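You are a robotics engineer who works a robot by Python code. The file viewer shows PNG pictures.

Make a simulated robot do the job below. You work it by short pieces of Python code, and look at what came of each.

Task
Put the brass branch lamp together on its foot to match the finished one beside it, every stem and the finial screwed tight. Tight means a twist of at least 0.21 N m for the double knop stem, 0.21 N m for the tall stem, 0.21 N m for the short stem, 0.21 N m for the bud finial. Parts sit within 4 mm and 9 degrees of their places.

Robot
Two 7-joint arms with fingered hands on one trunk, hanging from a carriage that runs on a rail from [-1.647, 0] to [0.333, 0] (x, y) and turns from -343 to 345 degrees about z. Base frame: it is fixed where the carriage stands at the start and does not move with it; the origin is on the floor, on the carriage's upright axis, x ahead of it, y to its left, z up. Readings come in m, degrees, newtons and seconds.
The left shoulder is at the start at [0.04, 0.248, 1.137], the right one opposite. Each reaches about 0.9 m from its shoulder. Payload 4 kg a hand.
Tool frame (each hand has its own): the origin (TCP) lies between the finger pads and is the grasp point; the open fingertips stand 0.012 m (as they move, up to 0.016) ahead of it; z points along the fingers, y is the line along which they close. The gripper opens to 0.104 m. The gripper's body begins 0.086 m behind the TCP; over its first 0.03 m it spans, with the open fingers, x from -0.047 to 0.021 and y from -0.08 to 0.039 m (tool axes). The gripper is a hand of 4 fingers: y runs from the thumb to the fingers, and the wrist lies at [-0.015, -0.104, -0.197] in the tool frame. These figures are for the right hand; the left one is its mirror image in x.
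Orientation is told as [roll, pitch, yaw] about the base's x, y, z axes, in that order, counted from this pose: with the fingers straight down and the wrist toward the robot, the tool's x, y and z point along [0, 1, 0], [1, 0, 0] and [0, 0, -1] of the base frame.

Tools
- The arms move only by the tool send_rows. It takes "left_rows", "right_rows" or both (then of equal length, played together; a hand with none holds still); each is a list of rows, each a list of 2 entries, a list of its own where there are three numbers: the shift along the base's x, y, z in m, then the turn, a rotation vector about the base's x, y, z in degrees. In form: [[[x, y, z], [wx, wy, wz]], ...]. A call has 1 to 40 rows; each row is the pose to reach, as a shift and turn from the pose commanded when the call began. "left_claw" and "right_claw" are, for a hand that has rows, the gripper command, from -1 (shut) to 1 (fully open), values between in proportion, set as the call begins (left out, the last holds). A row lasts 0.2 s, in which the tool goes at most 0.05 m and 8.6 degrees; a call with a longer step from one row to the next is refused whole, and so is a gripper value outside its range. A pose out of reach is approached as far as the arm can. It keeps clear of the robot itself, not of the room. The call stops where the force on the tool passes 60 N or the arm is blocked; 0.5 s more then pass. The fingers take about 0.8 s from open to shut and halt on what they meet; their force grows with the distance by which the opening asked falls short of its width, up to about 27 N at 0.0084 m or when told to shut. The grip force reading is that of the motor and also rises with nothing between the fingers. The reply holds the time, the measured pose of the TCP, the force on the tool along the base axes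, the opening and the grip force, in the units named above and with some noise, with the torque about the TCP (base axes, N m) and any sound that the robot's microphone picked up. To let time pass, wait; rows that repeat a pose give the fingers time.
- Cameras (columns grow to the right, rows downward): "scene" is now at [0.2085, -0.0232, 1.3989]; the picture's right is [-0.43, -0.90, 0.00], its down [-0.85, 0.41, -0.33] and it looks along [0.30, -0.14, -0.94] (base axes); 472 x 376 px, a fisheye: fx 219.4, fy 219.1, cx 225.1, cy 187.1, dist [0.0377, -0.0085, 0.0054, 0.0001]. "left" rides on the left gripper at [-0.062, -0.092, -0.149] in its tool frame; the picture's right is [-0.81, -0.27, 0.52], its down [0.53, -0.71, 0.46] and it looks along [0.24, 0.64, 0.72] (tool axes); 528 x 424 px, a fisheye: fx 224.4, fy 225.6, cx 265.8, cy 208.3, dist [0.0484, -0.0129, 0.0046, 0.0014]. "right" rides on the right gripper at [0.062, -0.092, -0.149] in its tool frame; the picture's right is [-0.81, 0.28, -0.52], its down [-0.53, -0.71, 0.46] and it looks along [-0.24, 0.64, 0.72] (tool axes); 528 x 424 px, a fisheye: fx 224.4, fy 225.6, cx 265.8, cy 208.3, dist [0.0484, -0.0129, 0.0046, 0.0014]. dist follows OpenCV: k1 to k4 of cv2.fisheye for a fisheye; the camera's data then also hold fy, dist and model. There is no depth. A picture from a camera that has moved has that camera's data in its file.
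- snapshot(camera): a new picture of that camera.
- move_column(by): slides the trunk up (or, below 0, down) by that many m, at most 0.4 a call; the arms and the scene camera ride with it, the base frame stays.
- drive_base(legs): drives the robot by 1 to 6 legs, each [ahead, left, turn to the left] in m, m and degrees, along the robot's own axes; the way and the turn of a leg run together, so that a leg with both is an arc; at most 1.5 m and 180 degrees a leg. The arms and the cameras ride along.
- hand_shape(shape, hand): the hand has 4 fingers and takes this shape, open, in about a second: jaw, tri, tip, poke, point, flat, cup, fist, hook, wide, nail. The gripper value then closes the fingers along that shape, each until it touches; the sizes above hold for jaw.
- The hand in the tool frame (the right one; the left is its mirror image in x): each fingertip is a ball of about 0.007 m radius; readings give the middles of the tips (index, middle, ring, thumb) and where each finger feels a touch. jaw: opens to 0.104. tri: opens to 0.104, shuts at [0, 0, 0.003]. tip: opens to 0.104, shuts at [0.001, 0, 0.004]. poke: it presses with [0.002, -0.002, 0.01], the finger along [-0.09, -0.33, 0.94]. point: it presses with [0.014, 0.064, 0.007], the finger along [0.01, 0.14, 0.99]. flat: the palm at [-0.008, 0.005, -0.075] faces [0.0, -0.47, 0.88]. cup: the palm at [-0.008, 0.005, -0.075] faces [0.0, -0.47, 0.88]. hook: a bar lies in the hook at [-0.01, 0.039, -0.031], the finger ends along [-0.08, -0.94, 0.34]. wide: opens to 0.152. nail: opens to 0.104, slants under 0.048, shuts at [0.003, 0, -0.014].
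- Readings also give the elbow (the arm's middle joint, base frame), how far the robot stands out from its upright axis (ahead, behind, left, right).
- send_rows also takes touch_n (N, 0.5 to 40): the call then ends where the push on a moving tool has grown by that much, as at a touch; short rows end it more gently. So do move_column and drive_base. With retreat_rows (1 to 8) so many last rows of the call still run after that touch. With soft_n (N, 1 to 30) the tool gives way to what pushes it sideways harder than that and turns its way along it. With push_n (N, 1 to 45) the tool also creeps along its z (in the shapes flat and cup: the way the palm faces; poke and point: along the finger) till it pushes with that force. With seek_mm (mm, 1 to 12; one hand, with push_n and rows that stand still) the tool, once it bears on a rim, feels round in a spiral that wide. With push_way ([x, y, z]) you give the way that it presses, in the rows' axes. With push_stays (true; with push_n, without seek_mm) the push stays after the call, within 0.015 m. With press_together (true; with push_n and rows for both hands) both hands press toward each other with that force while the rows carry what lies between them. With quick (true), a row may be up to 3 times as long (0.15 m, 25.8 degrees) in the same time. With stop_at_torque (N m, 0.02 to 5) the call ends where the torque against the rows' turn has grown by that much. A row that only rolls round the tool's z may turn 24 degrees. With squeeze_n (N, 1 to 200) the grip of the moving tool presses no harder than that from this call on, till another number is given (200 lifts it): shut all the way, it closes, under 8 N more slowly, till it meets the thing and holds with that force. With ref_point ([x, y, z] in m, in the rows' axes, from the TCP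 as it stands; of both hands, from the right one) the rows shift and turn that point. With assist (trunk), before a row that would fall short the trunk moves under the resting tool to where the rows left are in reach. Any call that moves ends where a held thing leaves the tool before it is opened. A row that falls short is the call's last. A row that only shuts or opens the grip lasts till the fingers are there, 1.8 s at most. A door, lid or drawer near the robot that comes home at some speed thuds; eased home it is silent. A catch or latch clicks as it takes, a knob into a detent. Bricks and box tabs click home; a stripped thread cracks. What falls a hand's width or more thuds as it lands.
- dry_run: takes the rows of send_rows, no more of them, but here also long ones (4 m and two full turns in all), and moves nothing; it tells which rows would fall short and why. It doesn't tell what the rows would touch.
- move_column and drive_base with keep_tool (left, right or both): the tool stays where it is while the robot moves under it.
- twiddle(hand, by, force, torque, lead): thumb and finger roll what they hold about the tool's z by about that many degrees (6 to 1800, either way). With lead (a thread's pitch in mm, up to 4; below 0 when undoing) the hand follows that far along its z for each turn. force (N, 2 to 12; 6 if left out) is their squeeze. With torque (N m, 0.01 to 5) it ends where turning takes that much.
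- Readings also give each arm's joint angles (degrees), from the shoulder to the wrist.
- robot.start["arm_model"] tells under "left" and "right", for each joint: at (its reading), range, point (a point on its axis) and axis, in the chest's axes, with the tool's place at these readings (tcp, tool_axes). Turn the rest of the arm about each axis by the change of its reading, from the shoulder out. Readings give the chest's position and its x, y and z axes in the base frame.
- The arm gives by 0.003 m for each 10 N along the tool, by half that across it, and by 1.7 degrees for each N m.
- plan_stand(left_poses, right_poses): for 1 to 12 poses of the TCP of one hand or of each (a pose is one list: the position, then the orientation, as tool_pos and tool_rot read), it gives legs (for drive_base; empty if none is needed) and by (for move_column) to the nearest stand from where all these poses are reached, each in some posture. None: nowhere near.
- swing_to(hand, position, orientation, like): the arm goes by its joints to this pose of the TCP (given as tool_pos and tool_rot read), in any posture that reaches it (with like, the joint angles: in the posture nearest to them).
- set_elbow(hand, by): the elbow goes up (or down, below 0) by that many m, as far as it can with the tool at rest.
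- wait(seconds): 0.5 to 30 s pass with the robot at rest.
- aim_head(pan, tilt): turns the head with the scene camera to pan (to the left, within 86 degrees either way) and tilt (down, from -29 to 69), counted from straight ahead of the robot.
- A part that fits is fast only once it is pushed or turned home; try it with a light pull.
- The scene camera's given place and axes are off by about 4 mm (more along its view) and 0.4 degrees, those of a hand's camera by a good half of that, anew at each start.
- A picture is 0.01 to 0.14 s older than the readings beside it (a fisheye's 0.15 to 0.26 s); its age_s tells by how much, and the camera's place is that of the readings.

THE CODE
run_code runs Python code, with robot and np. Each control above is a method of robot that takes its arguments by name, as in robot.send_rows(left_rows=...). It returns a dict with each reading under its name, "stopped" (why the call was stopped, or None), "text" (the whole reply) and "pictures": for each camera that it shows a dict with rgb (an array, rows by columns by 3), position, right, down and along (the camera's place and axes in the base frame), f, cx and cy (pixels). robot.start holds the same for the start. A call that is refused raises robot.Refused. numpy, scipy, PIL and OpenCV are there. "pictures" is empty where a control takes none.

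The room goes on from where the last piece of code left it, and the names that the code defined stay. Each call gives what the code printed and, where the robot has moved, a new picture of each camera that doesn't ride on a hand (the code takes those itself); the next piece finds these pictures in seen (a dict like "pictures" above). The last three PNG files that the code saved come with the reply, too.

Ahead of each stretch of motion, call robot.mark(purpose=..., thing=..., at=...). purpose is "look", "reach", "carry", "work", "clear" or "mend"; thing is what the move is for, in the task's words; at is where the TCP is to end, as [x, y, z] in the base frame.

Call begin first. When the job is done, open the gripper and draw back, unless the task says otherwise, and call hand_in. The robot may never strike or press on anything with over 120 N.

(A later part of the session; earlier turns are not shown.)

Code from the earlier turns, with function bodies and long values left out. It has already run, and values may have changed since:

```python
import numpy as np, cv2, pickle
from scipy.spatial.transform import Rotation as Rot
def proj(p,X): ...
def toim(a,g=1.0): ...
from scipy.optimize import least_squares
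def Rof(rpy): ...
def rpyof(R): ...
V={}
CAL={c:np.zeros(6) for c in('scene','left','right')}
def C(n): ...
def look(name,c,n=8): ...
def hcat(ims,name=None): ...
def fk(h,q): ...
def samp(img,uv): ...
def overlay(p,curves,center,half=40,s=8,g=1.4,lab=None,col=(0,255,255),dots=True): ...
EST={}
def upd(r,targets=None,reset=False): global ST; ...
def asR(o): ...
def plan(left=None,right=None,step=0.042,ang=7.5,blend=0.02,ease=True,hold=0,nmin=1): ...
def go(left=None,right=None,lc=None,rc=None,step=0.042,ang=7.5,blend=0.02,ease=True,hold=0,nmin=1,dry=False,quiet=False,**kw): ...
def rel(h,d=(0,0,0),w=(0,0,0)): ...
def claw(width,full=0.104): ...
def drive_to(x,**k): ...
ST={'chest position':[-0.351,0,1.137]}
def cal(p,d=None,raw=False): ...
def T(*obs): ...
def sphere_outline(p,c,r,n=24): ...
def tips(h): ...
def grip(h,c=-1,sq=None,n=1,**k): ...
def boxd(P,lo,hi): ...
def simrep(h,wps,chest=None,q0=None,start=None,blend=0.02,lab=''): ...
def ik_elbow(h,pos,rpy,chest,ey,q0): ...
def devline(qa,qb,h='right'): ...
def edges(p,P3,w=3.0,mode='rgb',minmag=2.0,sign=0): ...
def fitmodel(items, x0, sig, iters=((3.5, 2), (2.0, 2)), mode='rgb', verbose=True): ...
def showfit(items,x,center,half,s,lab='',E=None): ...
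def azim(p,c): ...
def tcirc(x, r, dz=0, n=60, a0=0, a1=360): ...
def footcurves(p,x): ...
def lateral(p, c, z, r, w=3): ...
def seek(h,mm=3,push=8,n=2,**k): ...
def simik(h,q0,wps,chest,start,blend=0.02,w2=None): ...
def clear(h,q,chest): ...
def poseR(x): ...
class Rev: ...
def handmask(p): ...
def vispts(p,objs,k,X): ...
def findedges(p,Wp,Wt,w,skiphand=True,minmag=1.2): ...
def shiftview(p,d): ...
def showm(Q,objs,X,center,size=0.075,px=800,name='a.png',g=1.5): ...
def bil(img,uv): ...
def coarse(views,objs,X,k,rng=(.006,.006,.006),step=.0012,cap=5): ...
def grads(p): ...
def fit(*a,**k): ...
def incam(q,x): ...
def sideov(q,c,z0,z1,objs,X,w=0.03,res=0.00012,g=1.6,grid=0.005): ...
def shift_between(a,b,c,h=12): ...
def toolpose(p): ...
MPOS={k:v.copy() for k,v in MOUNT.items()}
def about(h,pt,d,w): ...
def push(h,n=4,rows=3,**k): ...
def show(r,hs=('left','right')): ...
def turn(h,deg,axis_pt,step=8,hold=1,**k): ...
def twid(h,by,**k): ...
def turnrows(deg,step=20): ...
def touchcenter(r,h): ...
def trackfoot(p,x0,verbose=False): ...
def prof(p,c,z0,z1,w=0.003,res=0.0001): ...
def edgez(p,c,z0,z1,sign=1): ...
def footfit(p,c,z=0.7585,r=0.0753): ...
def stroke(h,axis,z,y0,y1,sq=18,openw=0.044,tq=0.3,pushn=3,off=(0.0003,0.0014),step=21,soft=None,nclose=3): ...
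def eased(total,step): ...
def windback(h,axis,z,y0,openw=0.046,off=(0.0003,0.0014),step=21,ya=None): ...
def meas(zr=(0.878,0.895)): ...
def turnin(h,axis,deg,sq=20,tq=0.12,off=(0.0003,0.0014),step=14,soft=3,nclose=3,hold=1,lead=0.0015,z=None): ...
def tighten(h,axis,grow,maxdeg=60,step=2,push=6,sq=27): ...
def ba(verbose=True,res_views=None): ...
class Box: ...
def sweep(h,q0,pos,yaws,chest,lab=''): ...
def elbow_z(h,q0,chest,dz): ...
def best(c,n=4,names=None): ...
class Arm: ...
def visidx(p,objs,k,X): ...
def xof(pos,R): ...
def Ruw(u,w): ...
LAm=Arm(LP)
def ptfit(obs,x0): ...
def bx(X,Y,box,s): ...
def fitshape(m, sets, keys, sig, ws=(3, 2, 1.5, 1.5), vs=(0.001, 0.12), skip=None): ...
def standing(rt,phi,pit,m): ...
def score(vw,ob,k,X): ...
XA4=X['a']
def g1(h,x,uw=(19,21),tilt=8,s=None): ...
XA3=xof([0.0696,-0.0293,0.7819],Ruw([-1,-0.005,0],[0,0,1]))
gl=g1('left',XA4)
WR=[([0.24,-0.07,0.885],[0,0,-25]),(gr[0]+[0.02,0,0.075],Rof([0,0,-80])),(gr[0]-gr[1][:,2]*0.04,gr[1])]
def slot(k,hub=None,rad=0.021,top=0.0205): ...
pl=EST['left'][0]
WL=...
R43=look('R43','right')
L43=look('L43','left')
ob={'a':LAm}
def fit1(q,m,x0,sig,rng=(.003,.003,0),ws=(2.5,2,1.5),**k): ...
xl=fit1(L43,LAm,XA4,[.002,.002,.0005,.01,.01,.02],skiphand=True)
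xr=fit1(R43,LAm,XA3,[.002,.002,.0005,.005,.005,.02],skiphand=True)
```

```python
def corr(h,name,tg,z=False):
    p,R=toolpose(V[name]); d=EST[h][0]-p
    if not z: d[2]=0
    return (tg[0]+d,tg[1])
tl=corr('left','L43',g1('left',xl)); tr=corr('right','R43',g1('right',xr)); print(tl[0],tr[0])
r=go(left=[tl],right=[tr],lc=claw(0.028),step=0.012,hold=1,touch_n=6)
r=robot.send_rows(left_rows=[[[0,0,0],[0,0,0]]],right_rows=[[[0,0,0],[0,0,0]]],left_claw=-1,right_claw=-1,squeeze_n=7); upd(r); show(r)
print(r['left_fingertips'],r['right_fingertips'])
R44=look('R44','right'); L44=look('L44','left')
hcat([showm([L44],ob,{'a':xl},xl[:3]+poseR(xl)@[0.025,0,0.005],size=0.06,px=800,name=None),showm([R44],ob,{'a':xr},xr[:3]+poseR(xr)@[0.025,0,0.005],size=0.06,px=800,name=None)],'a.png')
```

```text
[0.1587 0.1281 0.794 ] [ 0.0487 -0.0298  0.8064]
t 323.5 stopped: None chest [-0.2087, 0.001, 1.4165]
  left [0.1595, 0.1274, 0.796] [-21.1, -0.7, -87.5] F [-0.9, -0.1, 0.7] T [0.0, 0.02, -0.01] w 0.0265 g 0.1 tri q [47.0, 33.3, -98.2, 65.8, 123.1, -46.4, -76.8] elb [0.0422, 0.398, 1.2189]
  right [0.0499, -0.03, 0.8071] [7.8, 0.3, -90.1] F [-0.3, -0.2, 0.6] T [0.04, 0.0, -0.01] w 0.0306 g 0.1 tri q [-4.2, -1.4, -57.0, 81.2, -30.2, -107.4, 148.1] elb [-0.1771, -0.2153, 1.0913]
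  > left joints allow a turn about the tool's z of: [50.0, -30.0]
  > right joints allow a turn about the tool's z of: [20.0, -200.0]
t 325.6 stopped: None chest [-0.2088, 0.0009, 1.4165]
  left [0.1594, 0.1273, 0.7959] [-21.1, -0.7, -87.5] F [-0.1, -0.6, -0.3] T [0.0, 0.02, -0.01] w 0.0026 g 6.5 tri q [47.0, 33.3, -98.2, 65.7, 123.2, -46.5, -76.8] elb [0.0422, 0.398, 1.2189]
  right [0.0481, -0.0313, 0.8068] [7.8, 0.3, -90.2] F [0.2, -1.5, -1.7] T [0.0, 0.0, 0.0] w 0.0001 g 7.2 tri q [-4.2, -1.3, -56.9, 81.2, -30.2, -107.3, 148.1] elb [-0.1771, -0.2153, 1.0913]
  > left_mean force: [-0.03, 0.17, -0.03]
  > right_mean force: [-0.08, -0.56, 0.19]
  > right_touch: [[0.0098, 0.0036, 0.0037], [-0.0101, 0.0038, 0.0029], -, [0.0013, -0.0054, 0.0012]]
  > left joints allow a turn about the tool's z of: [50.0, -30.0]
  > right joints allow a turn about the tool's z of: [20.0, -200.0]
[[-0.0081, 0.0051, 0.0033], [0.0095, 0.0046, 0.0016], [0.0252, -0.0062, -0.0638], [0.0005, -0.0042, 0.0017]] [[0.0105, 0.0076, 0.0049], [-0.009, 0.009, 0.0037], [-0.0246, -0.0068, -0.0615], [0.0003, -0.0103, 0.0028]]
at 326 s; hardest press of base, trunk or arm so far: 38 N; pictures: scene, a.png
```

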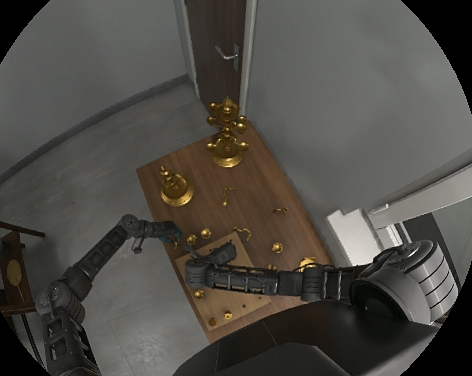

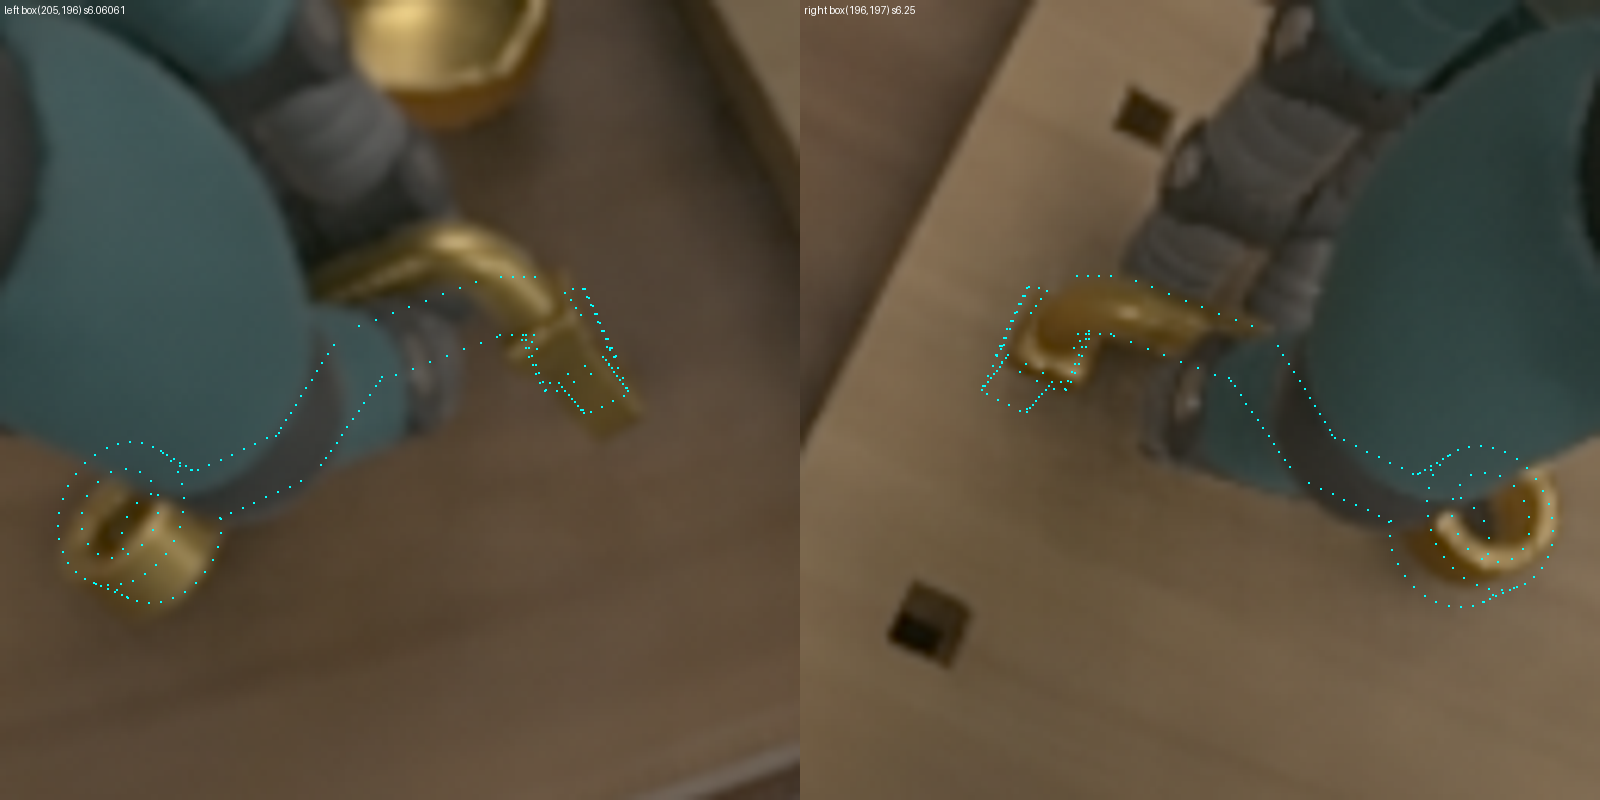

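```python
def rolled(x,ang,piv_a,piv_b):
    R=poseR(x); a=x[:3]+R@np.array(piv_a)/1e3; b=x[:3]+R@np.array(piv_b)/1e3; k=(b-a)/np.linalg.norm(b-a); Rr=Rot.from_rotvec(k*np.radians(ang)).as_matrix()
    return xof(a+Rr@(x[:3]-a),Rr@R)
L45=look('L45','left'); R45=look('R45','right'); S45=look('S45','scene')
sc=[(score([L45],ob,'a',{'a':rolled(xl,a,(0,-3.8,-17),(82,-3,0.8))}),a) for a in range(0,95,5)]; print(np.round(sc))
a=max(sc)[1]; x0=rolled(xl,a,(0,-3.8,-17),(82,-3,0.8))
x=fit1(L45,LAm,x0,[.003,.003,.002,.15,.08,.08],rng=(.004,.004,0.002),skiphand=True); print(poseR(x))
hcat([showm([L45],ob,{'a':x},x[:3]+poseR(x)@[0.025,0,0.005],size=0.06,px=800,name=None),toim(R45['rgb'],1.4).resize((996,800))],'a.png')
print(incam(R45,x)[0])
```

```text
[[533.   0.]
 [567.   5.]
 [533.  10.]
 [518.  15.]
 [523.  20.]
 [444.  25.]
 [479.  30.]
 [478.  35.]
 [474.  40.]
 [456.  45.]
 [439.  50.]
 [428.  55.]
 [463.  60.]
 [437.  65.]
 [469.  70.]
 [477.  75.]
 [476.  80.]
 [489.  85.]
 [490.  90.]]
  a [0.1367 0.1276 0.7743] tilt [-0.7 14.7  2.6] sd [0.2 0.6 1. ] [1.2 0.7 0.5]
  pts [(0, 'a', 128, 0.28)]
[[ 0.9662 -0.0453  0.2536]
 [ 0.0435  0.999   0.0128]
 [-0.2539 -0.0013  0.9672]]
[-137.1  123.7   96.3]
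at 326 s; hardest press of base, trunk or arm so far: 38 N; pictures: a.png
```

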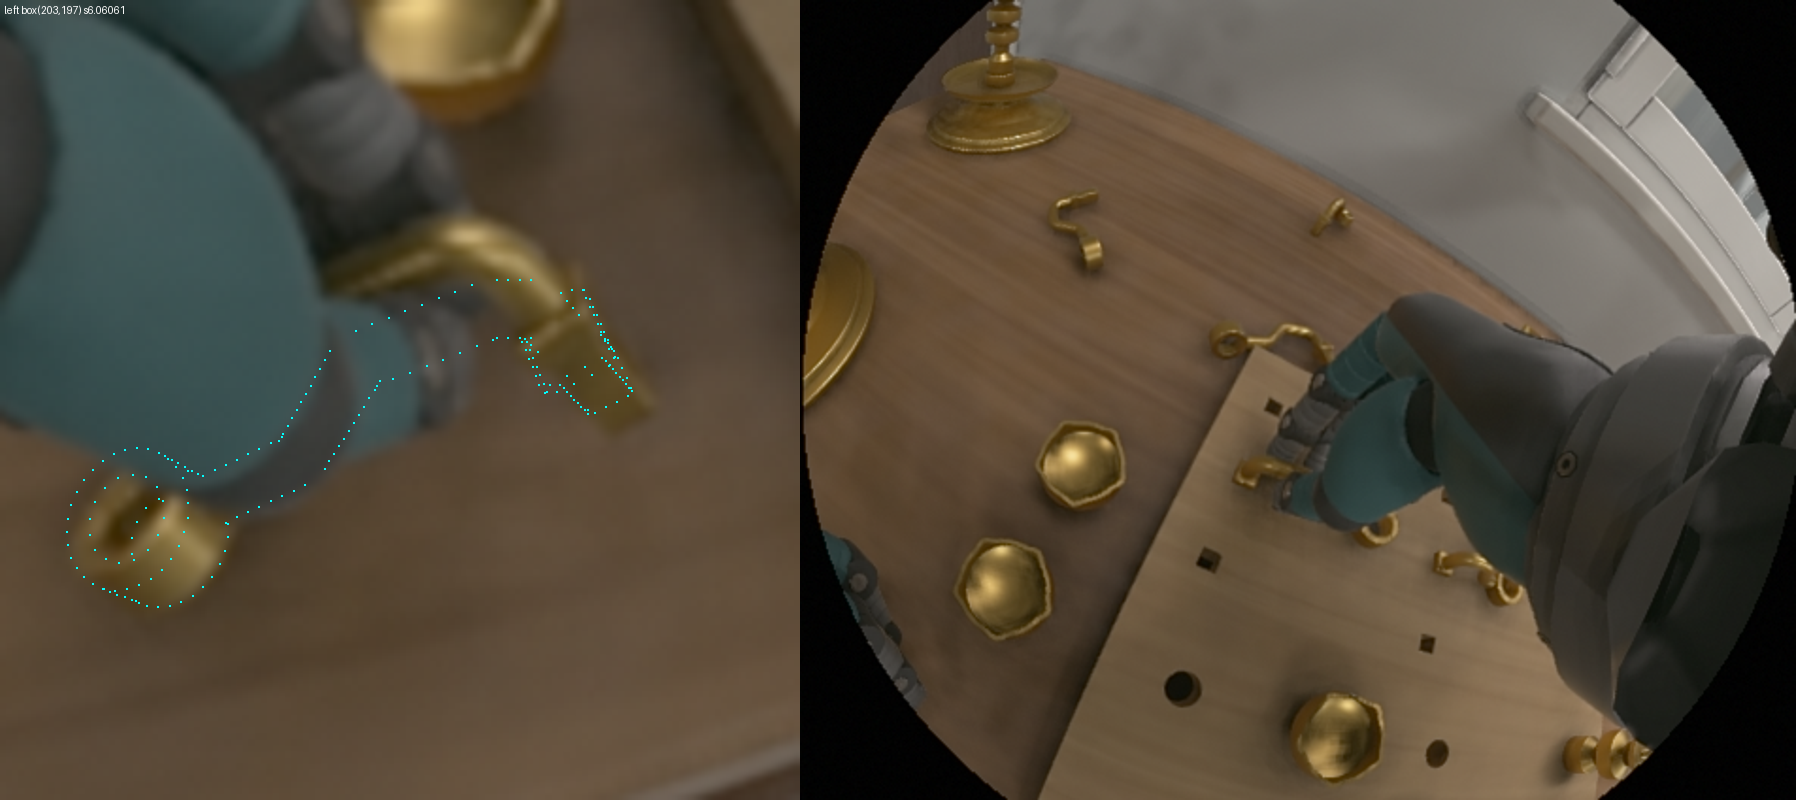

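```python
B=((203,197),6.06061)
obs=[(L45,(70.8,0,12.2),bx(128,520,*B)),(L45,(0,0,-17),bx(630,418,*B)),(L45,(0,0,1.5),bx(550,318,*B)),(L45,(4.8,0,19.8),bx(465,238,*B))]
outs=[]
for a in(30,60,90):
    x=ptfit(obs,rolled(xl,a,(0,-3.8,-17),(82,-3,0.8))); print(np.round(poseR(x),2)); outs.append(x)
hcat([overlay(L45,[],np.array([0.165,0.12,0.77]),70,6,g=1.6,lab='L'),overlay(S45,[],np.array([0.165,0.12,0.77]),25,16.8,g=1.4,lab='S')],'a.png')
```

```text
[0.137  0.1264 0.7789] [78.7 21.4  4.9] [ 0.   0.  -0.5  0.1  0.9 -0.3 -0.4  0.2]
[[ 0.96  0.13  0.26]
 [ 0.23  0.19 -0.95]
 [-0.18  0.97  0.15]]
[0.137  0.1264 0.7789] [78.7 21.4  4.9] [ 0.   0.  -0.5  0.1  0.9 -0.3 -0.4  0.2]
[[ 0.96  0.13  0.26]
 [ 0.23  0.19 -0.95]
 [-0.18  0.97  0.15]]
[0.137  0.1264 0.7789] [78.7 21.4  4.9] [ 0.   0.  -0.5  0.1  0.9 -0.3 -0.4  0.2]
[[ 0.96  0.13  0.26]
 [ 0.23  0.19 -0.95]
 [-0.18  0.97  0.15]]
at 326 s; hardest press of base, trunk or arm so far: 38 N; pictures: a.png
```

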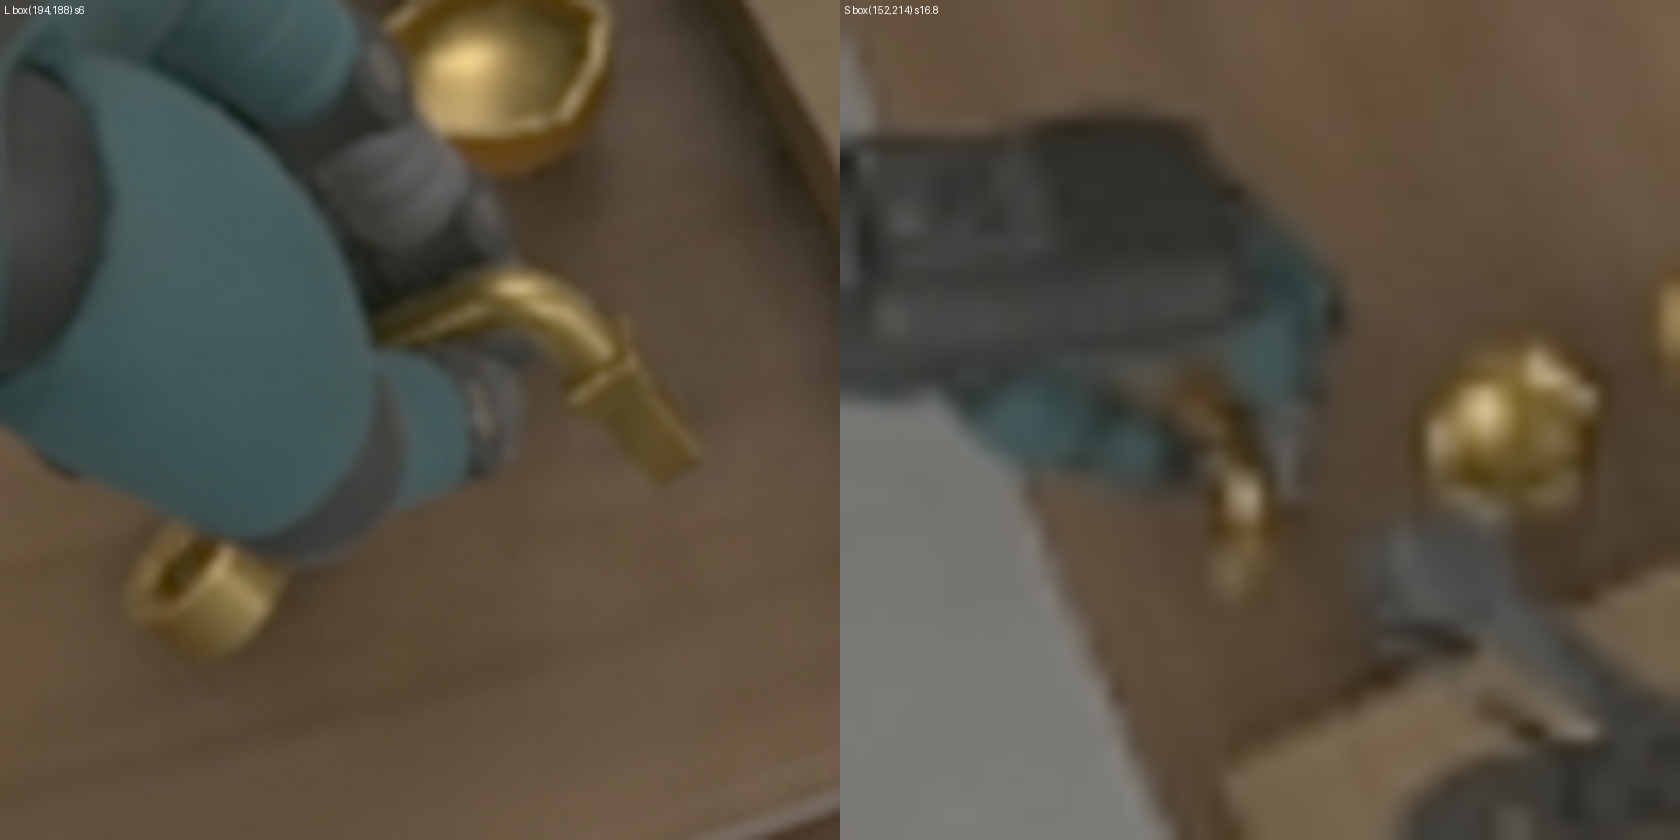

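```python
BS=((152,214),16.8)
obs2=obs+[(S45,(4.8,0,19.8),bx(400,498,*BS)),(S45,(0,0,-15),bx(398,578,*BS))]
tp,tR=toolpose(V['L45'])
for a in(10,30,50):
    x0=rolled(xl,a,(0,-3.8,-17),(82,-3,0.8)); x0[2]+=0.005
    def f(x):
        R=poseR(x); ring=x[:3]+R@[.0708,0,.0065]; low=ring[2]-0.0057*abs(R[2,2])-0.0113*np.sqrt(1-R[2,2]**2)
        return np.concatenate([np.concatenate([proj(q,R@np.array(m)/1e3+x[:3])-np.array(uv) for q,m,uv in obs2]),[(low-0.7565)*500]])
    s=least_squares(f,x0); x=s.x; print(np.round(x[:3],4),np.round(poseR(x),2),np.round(s.fun,1))
    for m in((4.8,0,19.8),(23.9,0,23.5),(43,0,5.8),(0,0,-17)): print('   ',m,np.round((x[:3]+poseR(x)@np.array(m)/1e3-tp)@tR*1e3,1),np.round(x[:3]+poseR(x)@np.array(m)/1e3,4))
showm([L45,S45],ob,{'a':x},x[:3]+poseR(x)@[0.025,0,0.005],size=0.06,px=800,name='a.png')
```

```text
[0.1372 0.1324 0.7881] [[ 0.93  0.12  0.34]
 [ 0.1   0.82 -0.57]
 [-0.35  0.56  0.75]] [-0.9 -0.3  0.8 -0.4  1.9  0.6 -1.9  0.5  2.  -0.7  0.7  0.6  0. ]
    (4.8, 0, 19.8) [-13.2   5.6  -2.7] [0.1484 0.1217 0.8012]
    (23.9, 0, 23.5) [ 5.9  6.5 -5.9] [0.1675 0.1215 0.7974]
    (43, 0, 5.8) [24.5 -5.3  8.1] [0.1792 0.1336 0.7775]
    (0, 0, -17) [-19.1 -15.8  27. ] [0.1314 0.1421 0.7754]
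[0.1372 0.1324 0.7881] [[ 0.93  0.12  0.34]
 [ 0.1   0.82 -0.57]
 [-0.35  0.56  0.75]] [-0.9 -0.3  0.8 -0.4  1.9  0.6 -1.9  0.5  2.  -0.7  0.7  0.6  0. ]
    (4.8, 0, 19.8) [-13.2   5.6  -2.7] [0.1484 0.1217 0.8012]
    (23.9, 0, 23.5) [ 5.9  6.5 -5.9] [0.1675 0.1215 0.7974]
    (43, 0, 5.8) [24.5 -5.3  8.1] [0.1792 0.1336 0.7775]
    (0, 0, -17) [-19.1 -15.8  27. ] [0.1314 0.1421 0.7754]
[0.1372 0.1324 0.7881] [[ 0.93  0.12  0.34]
 [ 0.1   0.82 -0.57]
 [-0.35  0.56  0.75]] [-0.9 -0.3  0.8 -0.4  1.9  0.6 -1.9  0.5  2.  -0.7  0.7  0.6  0. ]
    (4.8, 0, 19.8) [-13.2   5.6  -2.7] [0.1484 0.1217 0.8012]
    (23.9, 0, 23.5) [ 5.9  6.5 -5.9] [0.1675 0.1215 0.7974]
    (43, 0, 5.8) [24.5 -5.3  8.1] [0.1792 0.1336 0.7775]
    (0, 0, -17) [-19.1 -15.8  27. ] [0.1314 0.1421 0.7754]
at 326 s; hardest press of base, trunk or arm so far: 38 N; pictures: a.png
```

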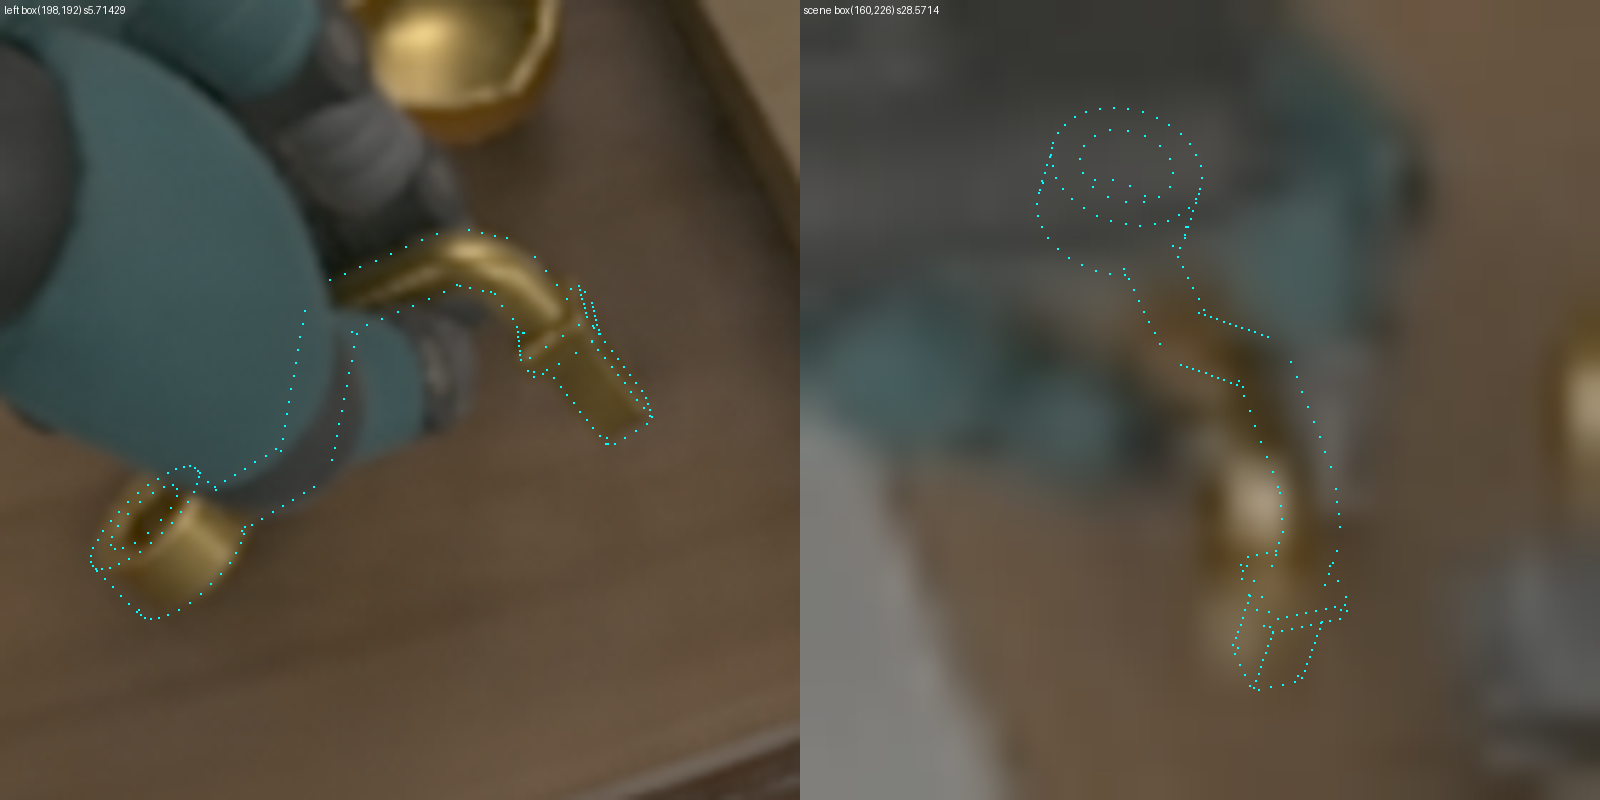

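```python
XT=x.copy()
X,Q=fit([L45],ob,{'a':XT},{'a':[.002,.002,.002,.1,.1,.1]},ws=(2,1.5,1.5,1.2),vs=(1e-6,1e-4),skiphand=False); x=X['a']; R=poseR(x); print(np.round(R,3))
for m in((4.8,0,19.8),(23.9,0,23.5),(43,0,5.8),(0,0,-17),(70.8,0,6.5)): print('   ',m,np.round((x[:3]+R@np.array(m)/1e3-tp)@tR*1e3,1),np.round(x[:3]+R@np.array(m)/1e3,4))
ring=x[:3]+R@[.0708,0,.0065]; print('ring low',ring[2]-0.0057*abs(R[2,2])-0.0113*np.sqrt(1-R[2,2]**2), tp, EST['left'][0])
showm([L45],ob,{'a':x},x[:3]+poseR(x)@[0.03,0,0.005],size=0.06,px=1000,name='a.png')
```

```text
a [0.1375 0.1324 0.7887] tilt [30.4 22.3 -2.4] sd [0.2 0.7 1.2] [1.1 0.5 0.6]
  pts [(0, 'a', 127, 0.33)]
[[ 0.922  0.138  0.362]
 [ 0.063  0.867 -0.493]
 [-0.382  0.478  0.791]]
    (4.8, 0, 19.8) [-13.    4.4  -4.2] [0.1491 0.1229 0.8025]
    (23.9, 0, 23.5) [ 6.2  5.7 -6.9] [0.1681 0.1223 0.7981]
    (43, 0, 5.8) [24.7 -4.   8.7] [0.1793 0.1322 0.7768]
    (0, 0, -17) [-19.1 -14.5  27.2] [0.1314 0.1408 0.7752]
    (70.8, 0, 6.5) [52.5 -4.4  8.8] [0.2051 0.1337 0.7667]
ring low 0.7553216087312031 [0.1596 0.1276 0.7939] [0.1591 0.1277 0.7951]
at 326 s; hardest press of base, trunk or arm so far: 38 N; pictures: a.png
```

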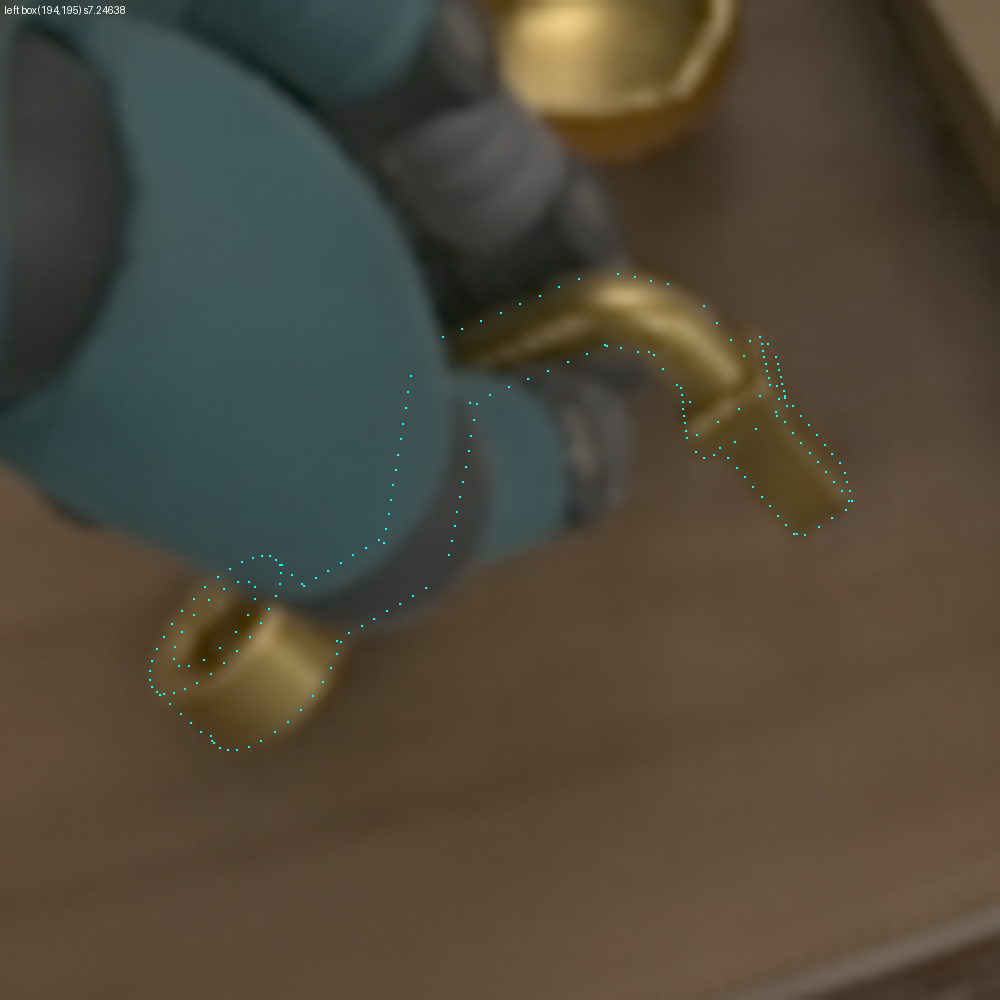

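```python
robot.mark(purpose='mend',thing='long arm on the table',at=[0.159,0.131,0.790])
XA3=xr.copy(); XA3[:2]+=[0.0011,0.0013]
ringR=XA3[:3]+poseR(XA3)@[0.0708,0,0.0075]; print(ringR)
tr=(np.array([ringR[0],ringR[1],0.803]),Rof([0,0,-84]))
simrep('right',[tr])
print(go(right=[tr],dry=True)['text'][:0])
rows=[[[0,0.001*i,-0.0016*i],[0,0,0]] for i in(1,2,3)]
r=robot.send_rows(left_rows=rows+[rows[-1]]*2,right_rows=[[[0,0,0],[0,0,0]]]*5,left_claw=claw(0.013),right_claw=claw(0.04))
upd(r,{'left':rel('left',rows[-1][0])}); show(r); print(r['left_fingertips'])
L46=look('L46','left')
showm([L46],ob,{'a':x},x[:3]+poseR(x)@[0.03,0,0.005],size=0.06,px=1000,name='a.png')
```

```text
[-0.0026 -0.0295  0.7894]
 right clr wall/table/lamp [0.117 0.1   0.365] end elbow [-0.195 -0.225  1.092] q [  -7.    1.  -59.   84.  -28. -110.  142.] margin j6 5
2 rows: every row is in reach
right fingertips at the last pose, as now bent (base frame): [[0.008, -0.036, 0.798], [-0.011, -0.04, 0.799], [-0.029, -0.025, 0.865], [-0.004, -0.02, 0.8]]

t 327.0 stopped: None chest [-0.2087, 0.001, 1.4165]
  left [0.1604, 0.1322, 0.7893] [-21.1, -0.7, -87.5] F [0.3, -0.3, -0.3] T [0.0, 0.0, -0.02] w 0.0129 g 0.0 tri q [46.4, 33.0, -97.8, 64.5, 123.4, -46.9, -77.9] elb [0.0404, 0.3994, 1.2162]
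  right [0.0481, -0.031, 0.8069] [7.8, 0.3, -90.1] F [-0.2, 0.2, 0.3] T [0.02, 0.02, -0.03] w 0.0404 g 0.0 tri q [-4.2, -1.3, -56.9, 81.2, -30.2, -107.3, 148.1] elb [-0.1771, -0.2153, 1.0913]
  > left_mean force: [0.33, -0.04, -0.03]
  > right_mean force: [0.05, -0.24, 0.3]
  > left joints allow a turn about the tool's z of: [50.0, -30.0]
  > right joints allow a turn about the tool's z of: [20.0, -200.0]
[[-0.0085, 0.0137, 0.0035], [0.0091, 0.0132, 0.0032], [0.0247, -0.0073, -0.0546], [-0.0004, -0.0153, 0.0031]]
at 327 s; hardest press of base, trunk or arm so far: 38 N; pictures: scene, a.png
```

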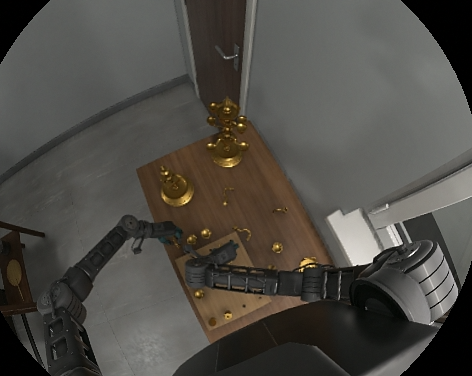

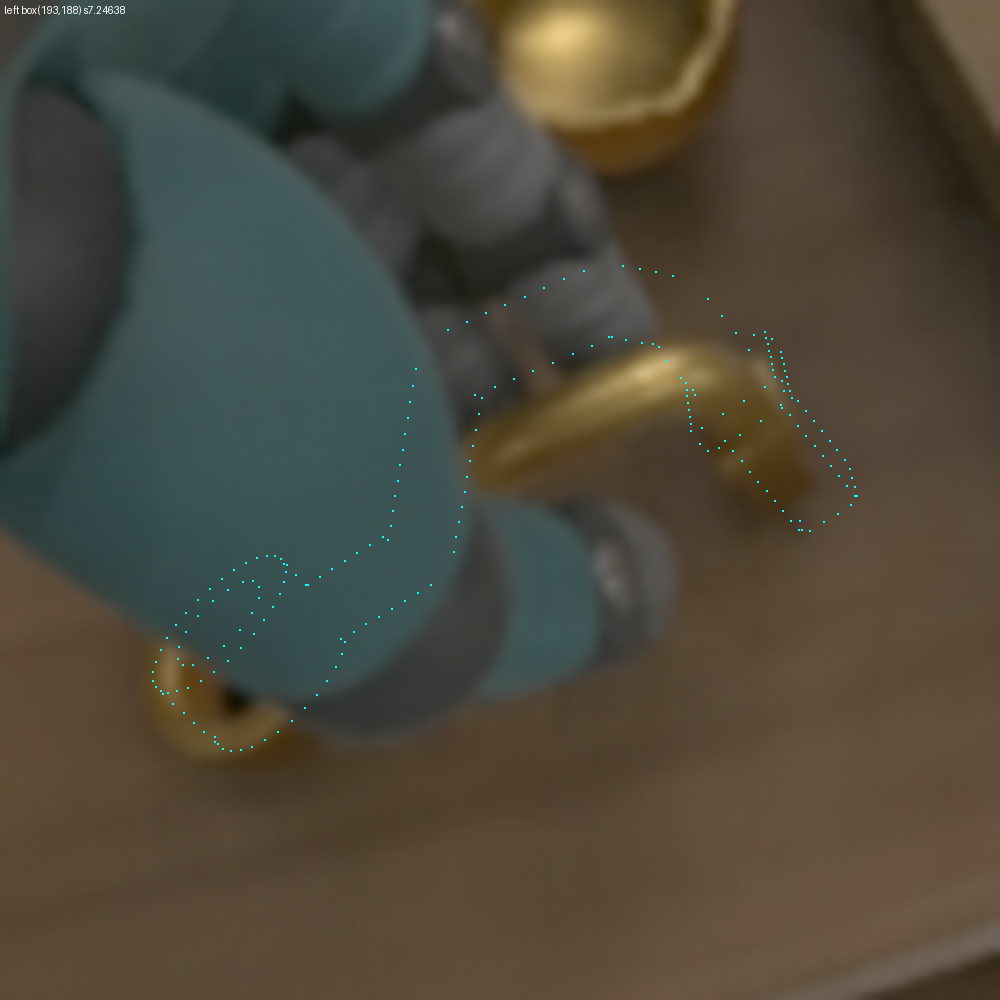

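```python
X=coarse([L46],ob,{'a':xl},'a',rng=(.005,.008,0),step=.0005)
X,Q=fit([L46],ob,X,{'a':[.002,.002,.0005,.1,.01,.06]},ws=(2.5,2,1.5,1.2),vs=(1e-6,1e-4),skiphand=False); x=X['a']; R=poseR(x); print(np.round(R,3))
tp,tR=toolpose(V['L46']); print(tp)
for m in((4.8,0,19.8),(23.9,0,23.5),(43,0,5.8),(0,0,-17),(70.8,0,6.5)): print('   ',m,np.round((x[:3]+R@np.array(m)/1e3-tp)@tR*1e3,1),np.round(x[:3]+R@np.array(m)/1e3,4))
showm([L46],ob,{'a':x},x[:3]+poseR(x)@[0.03,0,0.005],size=0.06,px=1000,name='a.png')
```

```text
a [0.1369 0.1286 0.7745] tilt [-2.2 12.7  1.9] sd [0.1 0.4 0.5] [0.9 0.5 0.4]
  pts [(0, 'a', 100, 0.32)]
[[ 0.975 -0.036  0.219]
 [ 0.028  0.999  0.038]
 [-0.221 -0.031  0.975]]
[0.1612 0.1327 0.7902]
    (4.8, 0, 19.8) [-15.3   2.6   3.2] [0.1459 0.1295 0.7928]
    (23.9, 0, 23.5) [ 3.   2.8 -3.2] [0.1653 0.1301 0.7922]
    (43, 0, 5.8) [24.5  3.4 11.5] [0.1801 0.13   0.7707]
    (0, 0, -17) [-14.8   3.3  40.3] [0.1331 0.1279 0.758 ]
    (70.8, 0, 6.5) [51.9  3.7  6.8] [0.2073 0.1308 0.7653]
at 327 s; hardest press of base, trunk or arm so far: 38 N; pictures: a.png
```

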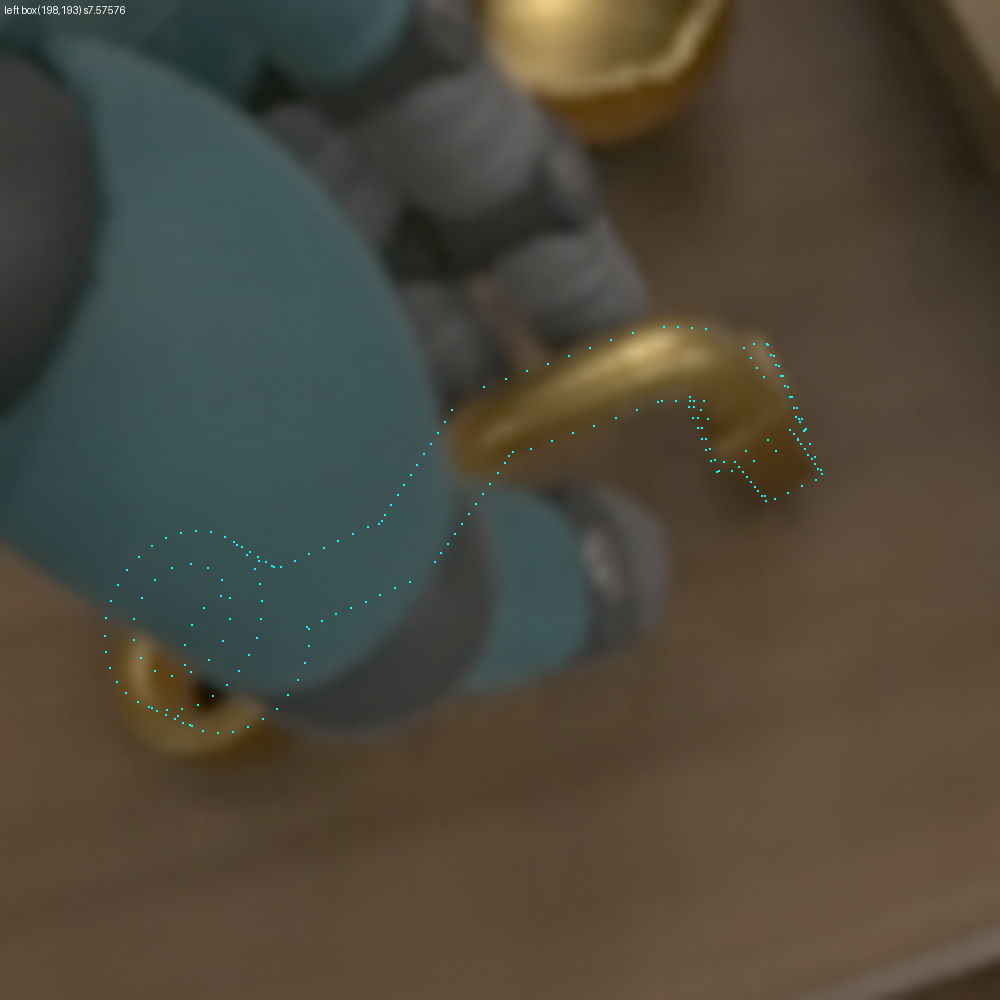

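```python
x0=x.copy(); x0[5]+=np.radians(4); x0[3]=-0.015
X,Q=fit([L46],ob,{'a':x0},{'a':[.002,.002,.0005,.03,.01,.06]},ws=(2,1.5,1.2),vs=(1e-6,1e-4),skiphand=False); XA4=X['a']
ringL=XA4[:3]+poseR(XA4)@[0.0708,0,0.0065]+(EST['left'][0]-tp)*[1,1,0]; print(ringL)
phi=np.degrees(XA4[5]); Rl=Rot.from_rotvec(np.array([-np.sin(XA4[5]),np.cos(XA4[5]),0])*np.radians(4)).as_matrix()@Rof([0,0,phi-50])
tl=(np.array([ringL[0]+0.001,ringL[1],0.781]),Rl)
simrep('left',[tl])
robot.mark(purpose='reach',thing='long arms, by the ring',at=[float(v) for v in tl[0]])
pl=EST['left']
r=go(left=[(pl[0]+[0.004,-0.002,0.002],pl[1]),tl],right=[tr],lc=claw(0.04),hold=2,blend=0.003)
R47=look('R47','right'); L47=look('L47','left')
hcat([showm([L47],ob,{'a':XA4},XA4[:3]+poseR(XA4)@[0.04,0,0.005],size=0.06,px=800,name=None),showm([R47],ob,{'a':XA3},XA3[:3]+poseR(XA3)@[0.04,0,0.005],size=0.06,px=800,name=None)],'a.png')
```

```text
a [0.1368 0.1282 0.7746] tilt [-0.9 12.6  6.5] sd [0.1 0.3 0.4] [0.8 0.4 0.4]
  pts [(0, 'a', 115, 0.4)]
[0.2052 0.1346 0.7654]
 left clr wall/table/lamp [0.574 0.088 0.352] end elbow [0.133 0.325 1.318] q [  77.   15. -158.   84.  143.   25.  -29.] margin j3 -11
t 329.2 stopped: None chest [-0.2085, 0.0003, 1.4156]
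  left [0.2079, 0.1349, 0.7808] [-3.3, 2.4, -43.8] F [0.3, -0.7, 0.7] T [0.03, -0.01, 0.0] w 0.0384 g 0.0 tri q [72.7, 24.8, -147.2, 85.3, 150.1, 20.2, -47.6] elb [0.1168, 0.3664, 1.3033]
  right [-0.0022, -0.0298, 0.804] [0.3, -0.4, -84.1] F [-0.1, -0.1, 0.1] T [-0.03, 0.02, 0.01] w 0.0404 g 0.1 tri q [-7.5, 0.1, -59.5, 83.8, -29.0, -110.2, 142.0] elb [-0.1959, -0.2234, 1.0889]
  > left_mean force: [-0.45, 0.41, -0.22]
  > right_mean force: [0.19, 0.24, -0.19]
  > left joints allow a turn about the tool's z of: [160.0, -10.0]
  > right joints allow a turn about the tool's z of: [30.0, -190.0]
at 329 s; hardest press of base, trunk or arm so far: 38 N; pictures: scene, a.png
```

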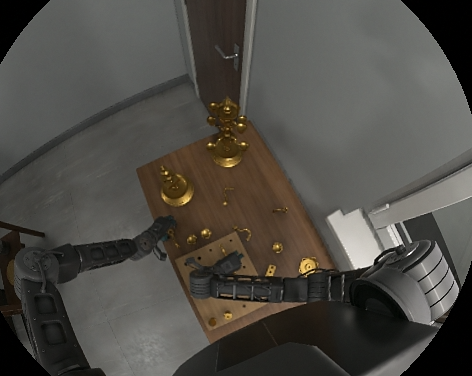

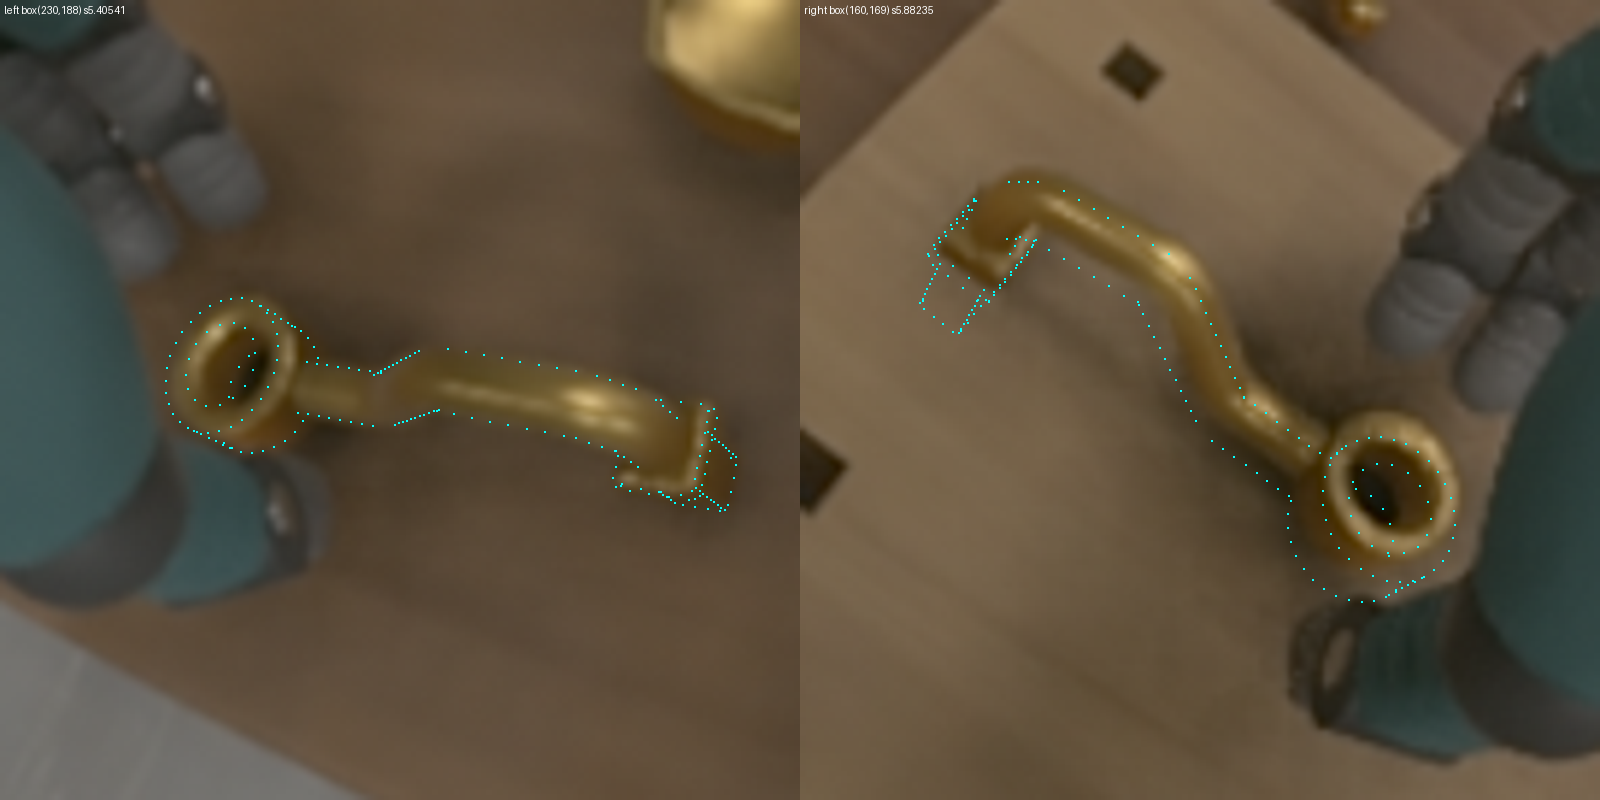

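```python
xl=fit1(L47,LAm,XA4,[.002,.002,.0005,.02,.01,.03],rng=(.002,.002,0),skiphand=False)
x0=XA3.copy(); x0[5]+=np.radians(3); x0[1]-=0.001
xr=fit1(R47,LAm,x0,[.002,.002,.0005,.02,.02,.04],rng=(.002,.002,0),skiphand=False)
for h,nm,x_ in(('left','L47',xl),('right','R47',xr)):
    tp,tR=toolpose(V[nm]); c=x_[:3]+poseR(x_)@[0.0708,0,0.0075]; print(h,'ring',c,'tool',tp,'EST',EST[h][0],'in tool',np.round((c-tp)@tR*1e3,1))
hcat([showm([L47],ob,{'a':xl},xl[:3]+poseR(xl)@[0.04,0,0.005],size=0.06,px=800,name=None),showm([R47],ob,{'a':xr},xr[:3]+poseR(xr)@[0.04,0,0.005],size=0.06,px=800,name=None)],'a.png')
ch=np.array(ST['chest position'])
for dz in(-0.03,-0.06,-0.1,-0.14):
    q=elbow_z('left',ST['left_joint angles'],ch,dz); print(dz,np.round(q),np.round(fk('left',q)[2][3]+ch,3))
tgt=([0.459,0.068,0.92],[0,0,-32])
simrep('left',[([0.22,0.16,0.9],[0,0,-42]),([0.40,0.15,0.96],[0,0,-34]),tgt])
```

```text
a [0.1364 0.1279 0.7747] tilt [-2.1 12.6  6.4] sd [0.2 0.1 0.4] [0.4 0.3 0.2]
  pts [(0, 'a', 187, 0.44)]
  a [ 0.0688 -0.0326  0.7816] tilt [   0.    -2.  -177.3] sd [0.1 0.4 0.4] [0.7 0.5 0.4]
  pts [(0, 'a', 180, 0.27)]
left ring [0.2067 0.1358 0.7664] tool [0.2055 0.1352 0.7814] EST [0.2068 0.1347 0.7809] in tool [ 2.1  1.1 14.9]
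right ring [-0.0021 -0.0359  0.7866] tool [-0.0013 -0.0296  0.8026] EST [-0.0025 -0.0296  0.8034] in tool [-1.5  6.1 16. ]
-0.03 [  64.   34. -130.   85.  170.   16.  -82.] [0.075 0.41  1.272]
-0.06 [  52.   39. -113.   85.  192.   16. -117.] [0.037 0.433 1.242]
-0.1 [  35.   42.  -88.   85.  212.   21. -153.] [-0.017  0.442  1.202]
-0.14 [  18.   38.  -63.   85.  220.   29. -178.] [-0.072  0.429  1.162]
 left clr wall/table/lamp [0.529 0.096 0.229] end elbow [0.154 0.236 1.371] q [  87.   -0. -158.   53.  179.   -4.  -39.] margin j5 -15
at 329 s; hardest press of base, trunk or arm so far: 38 N; pictures: a.png
```

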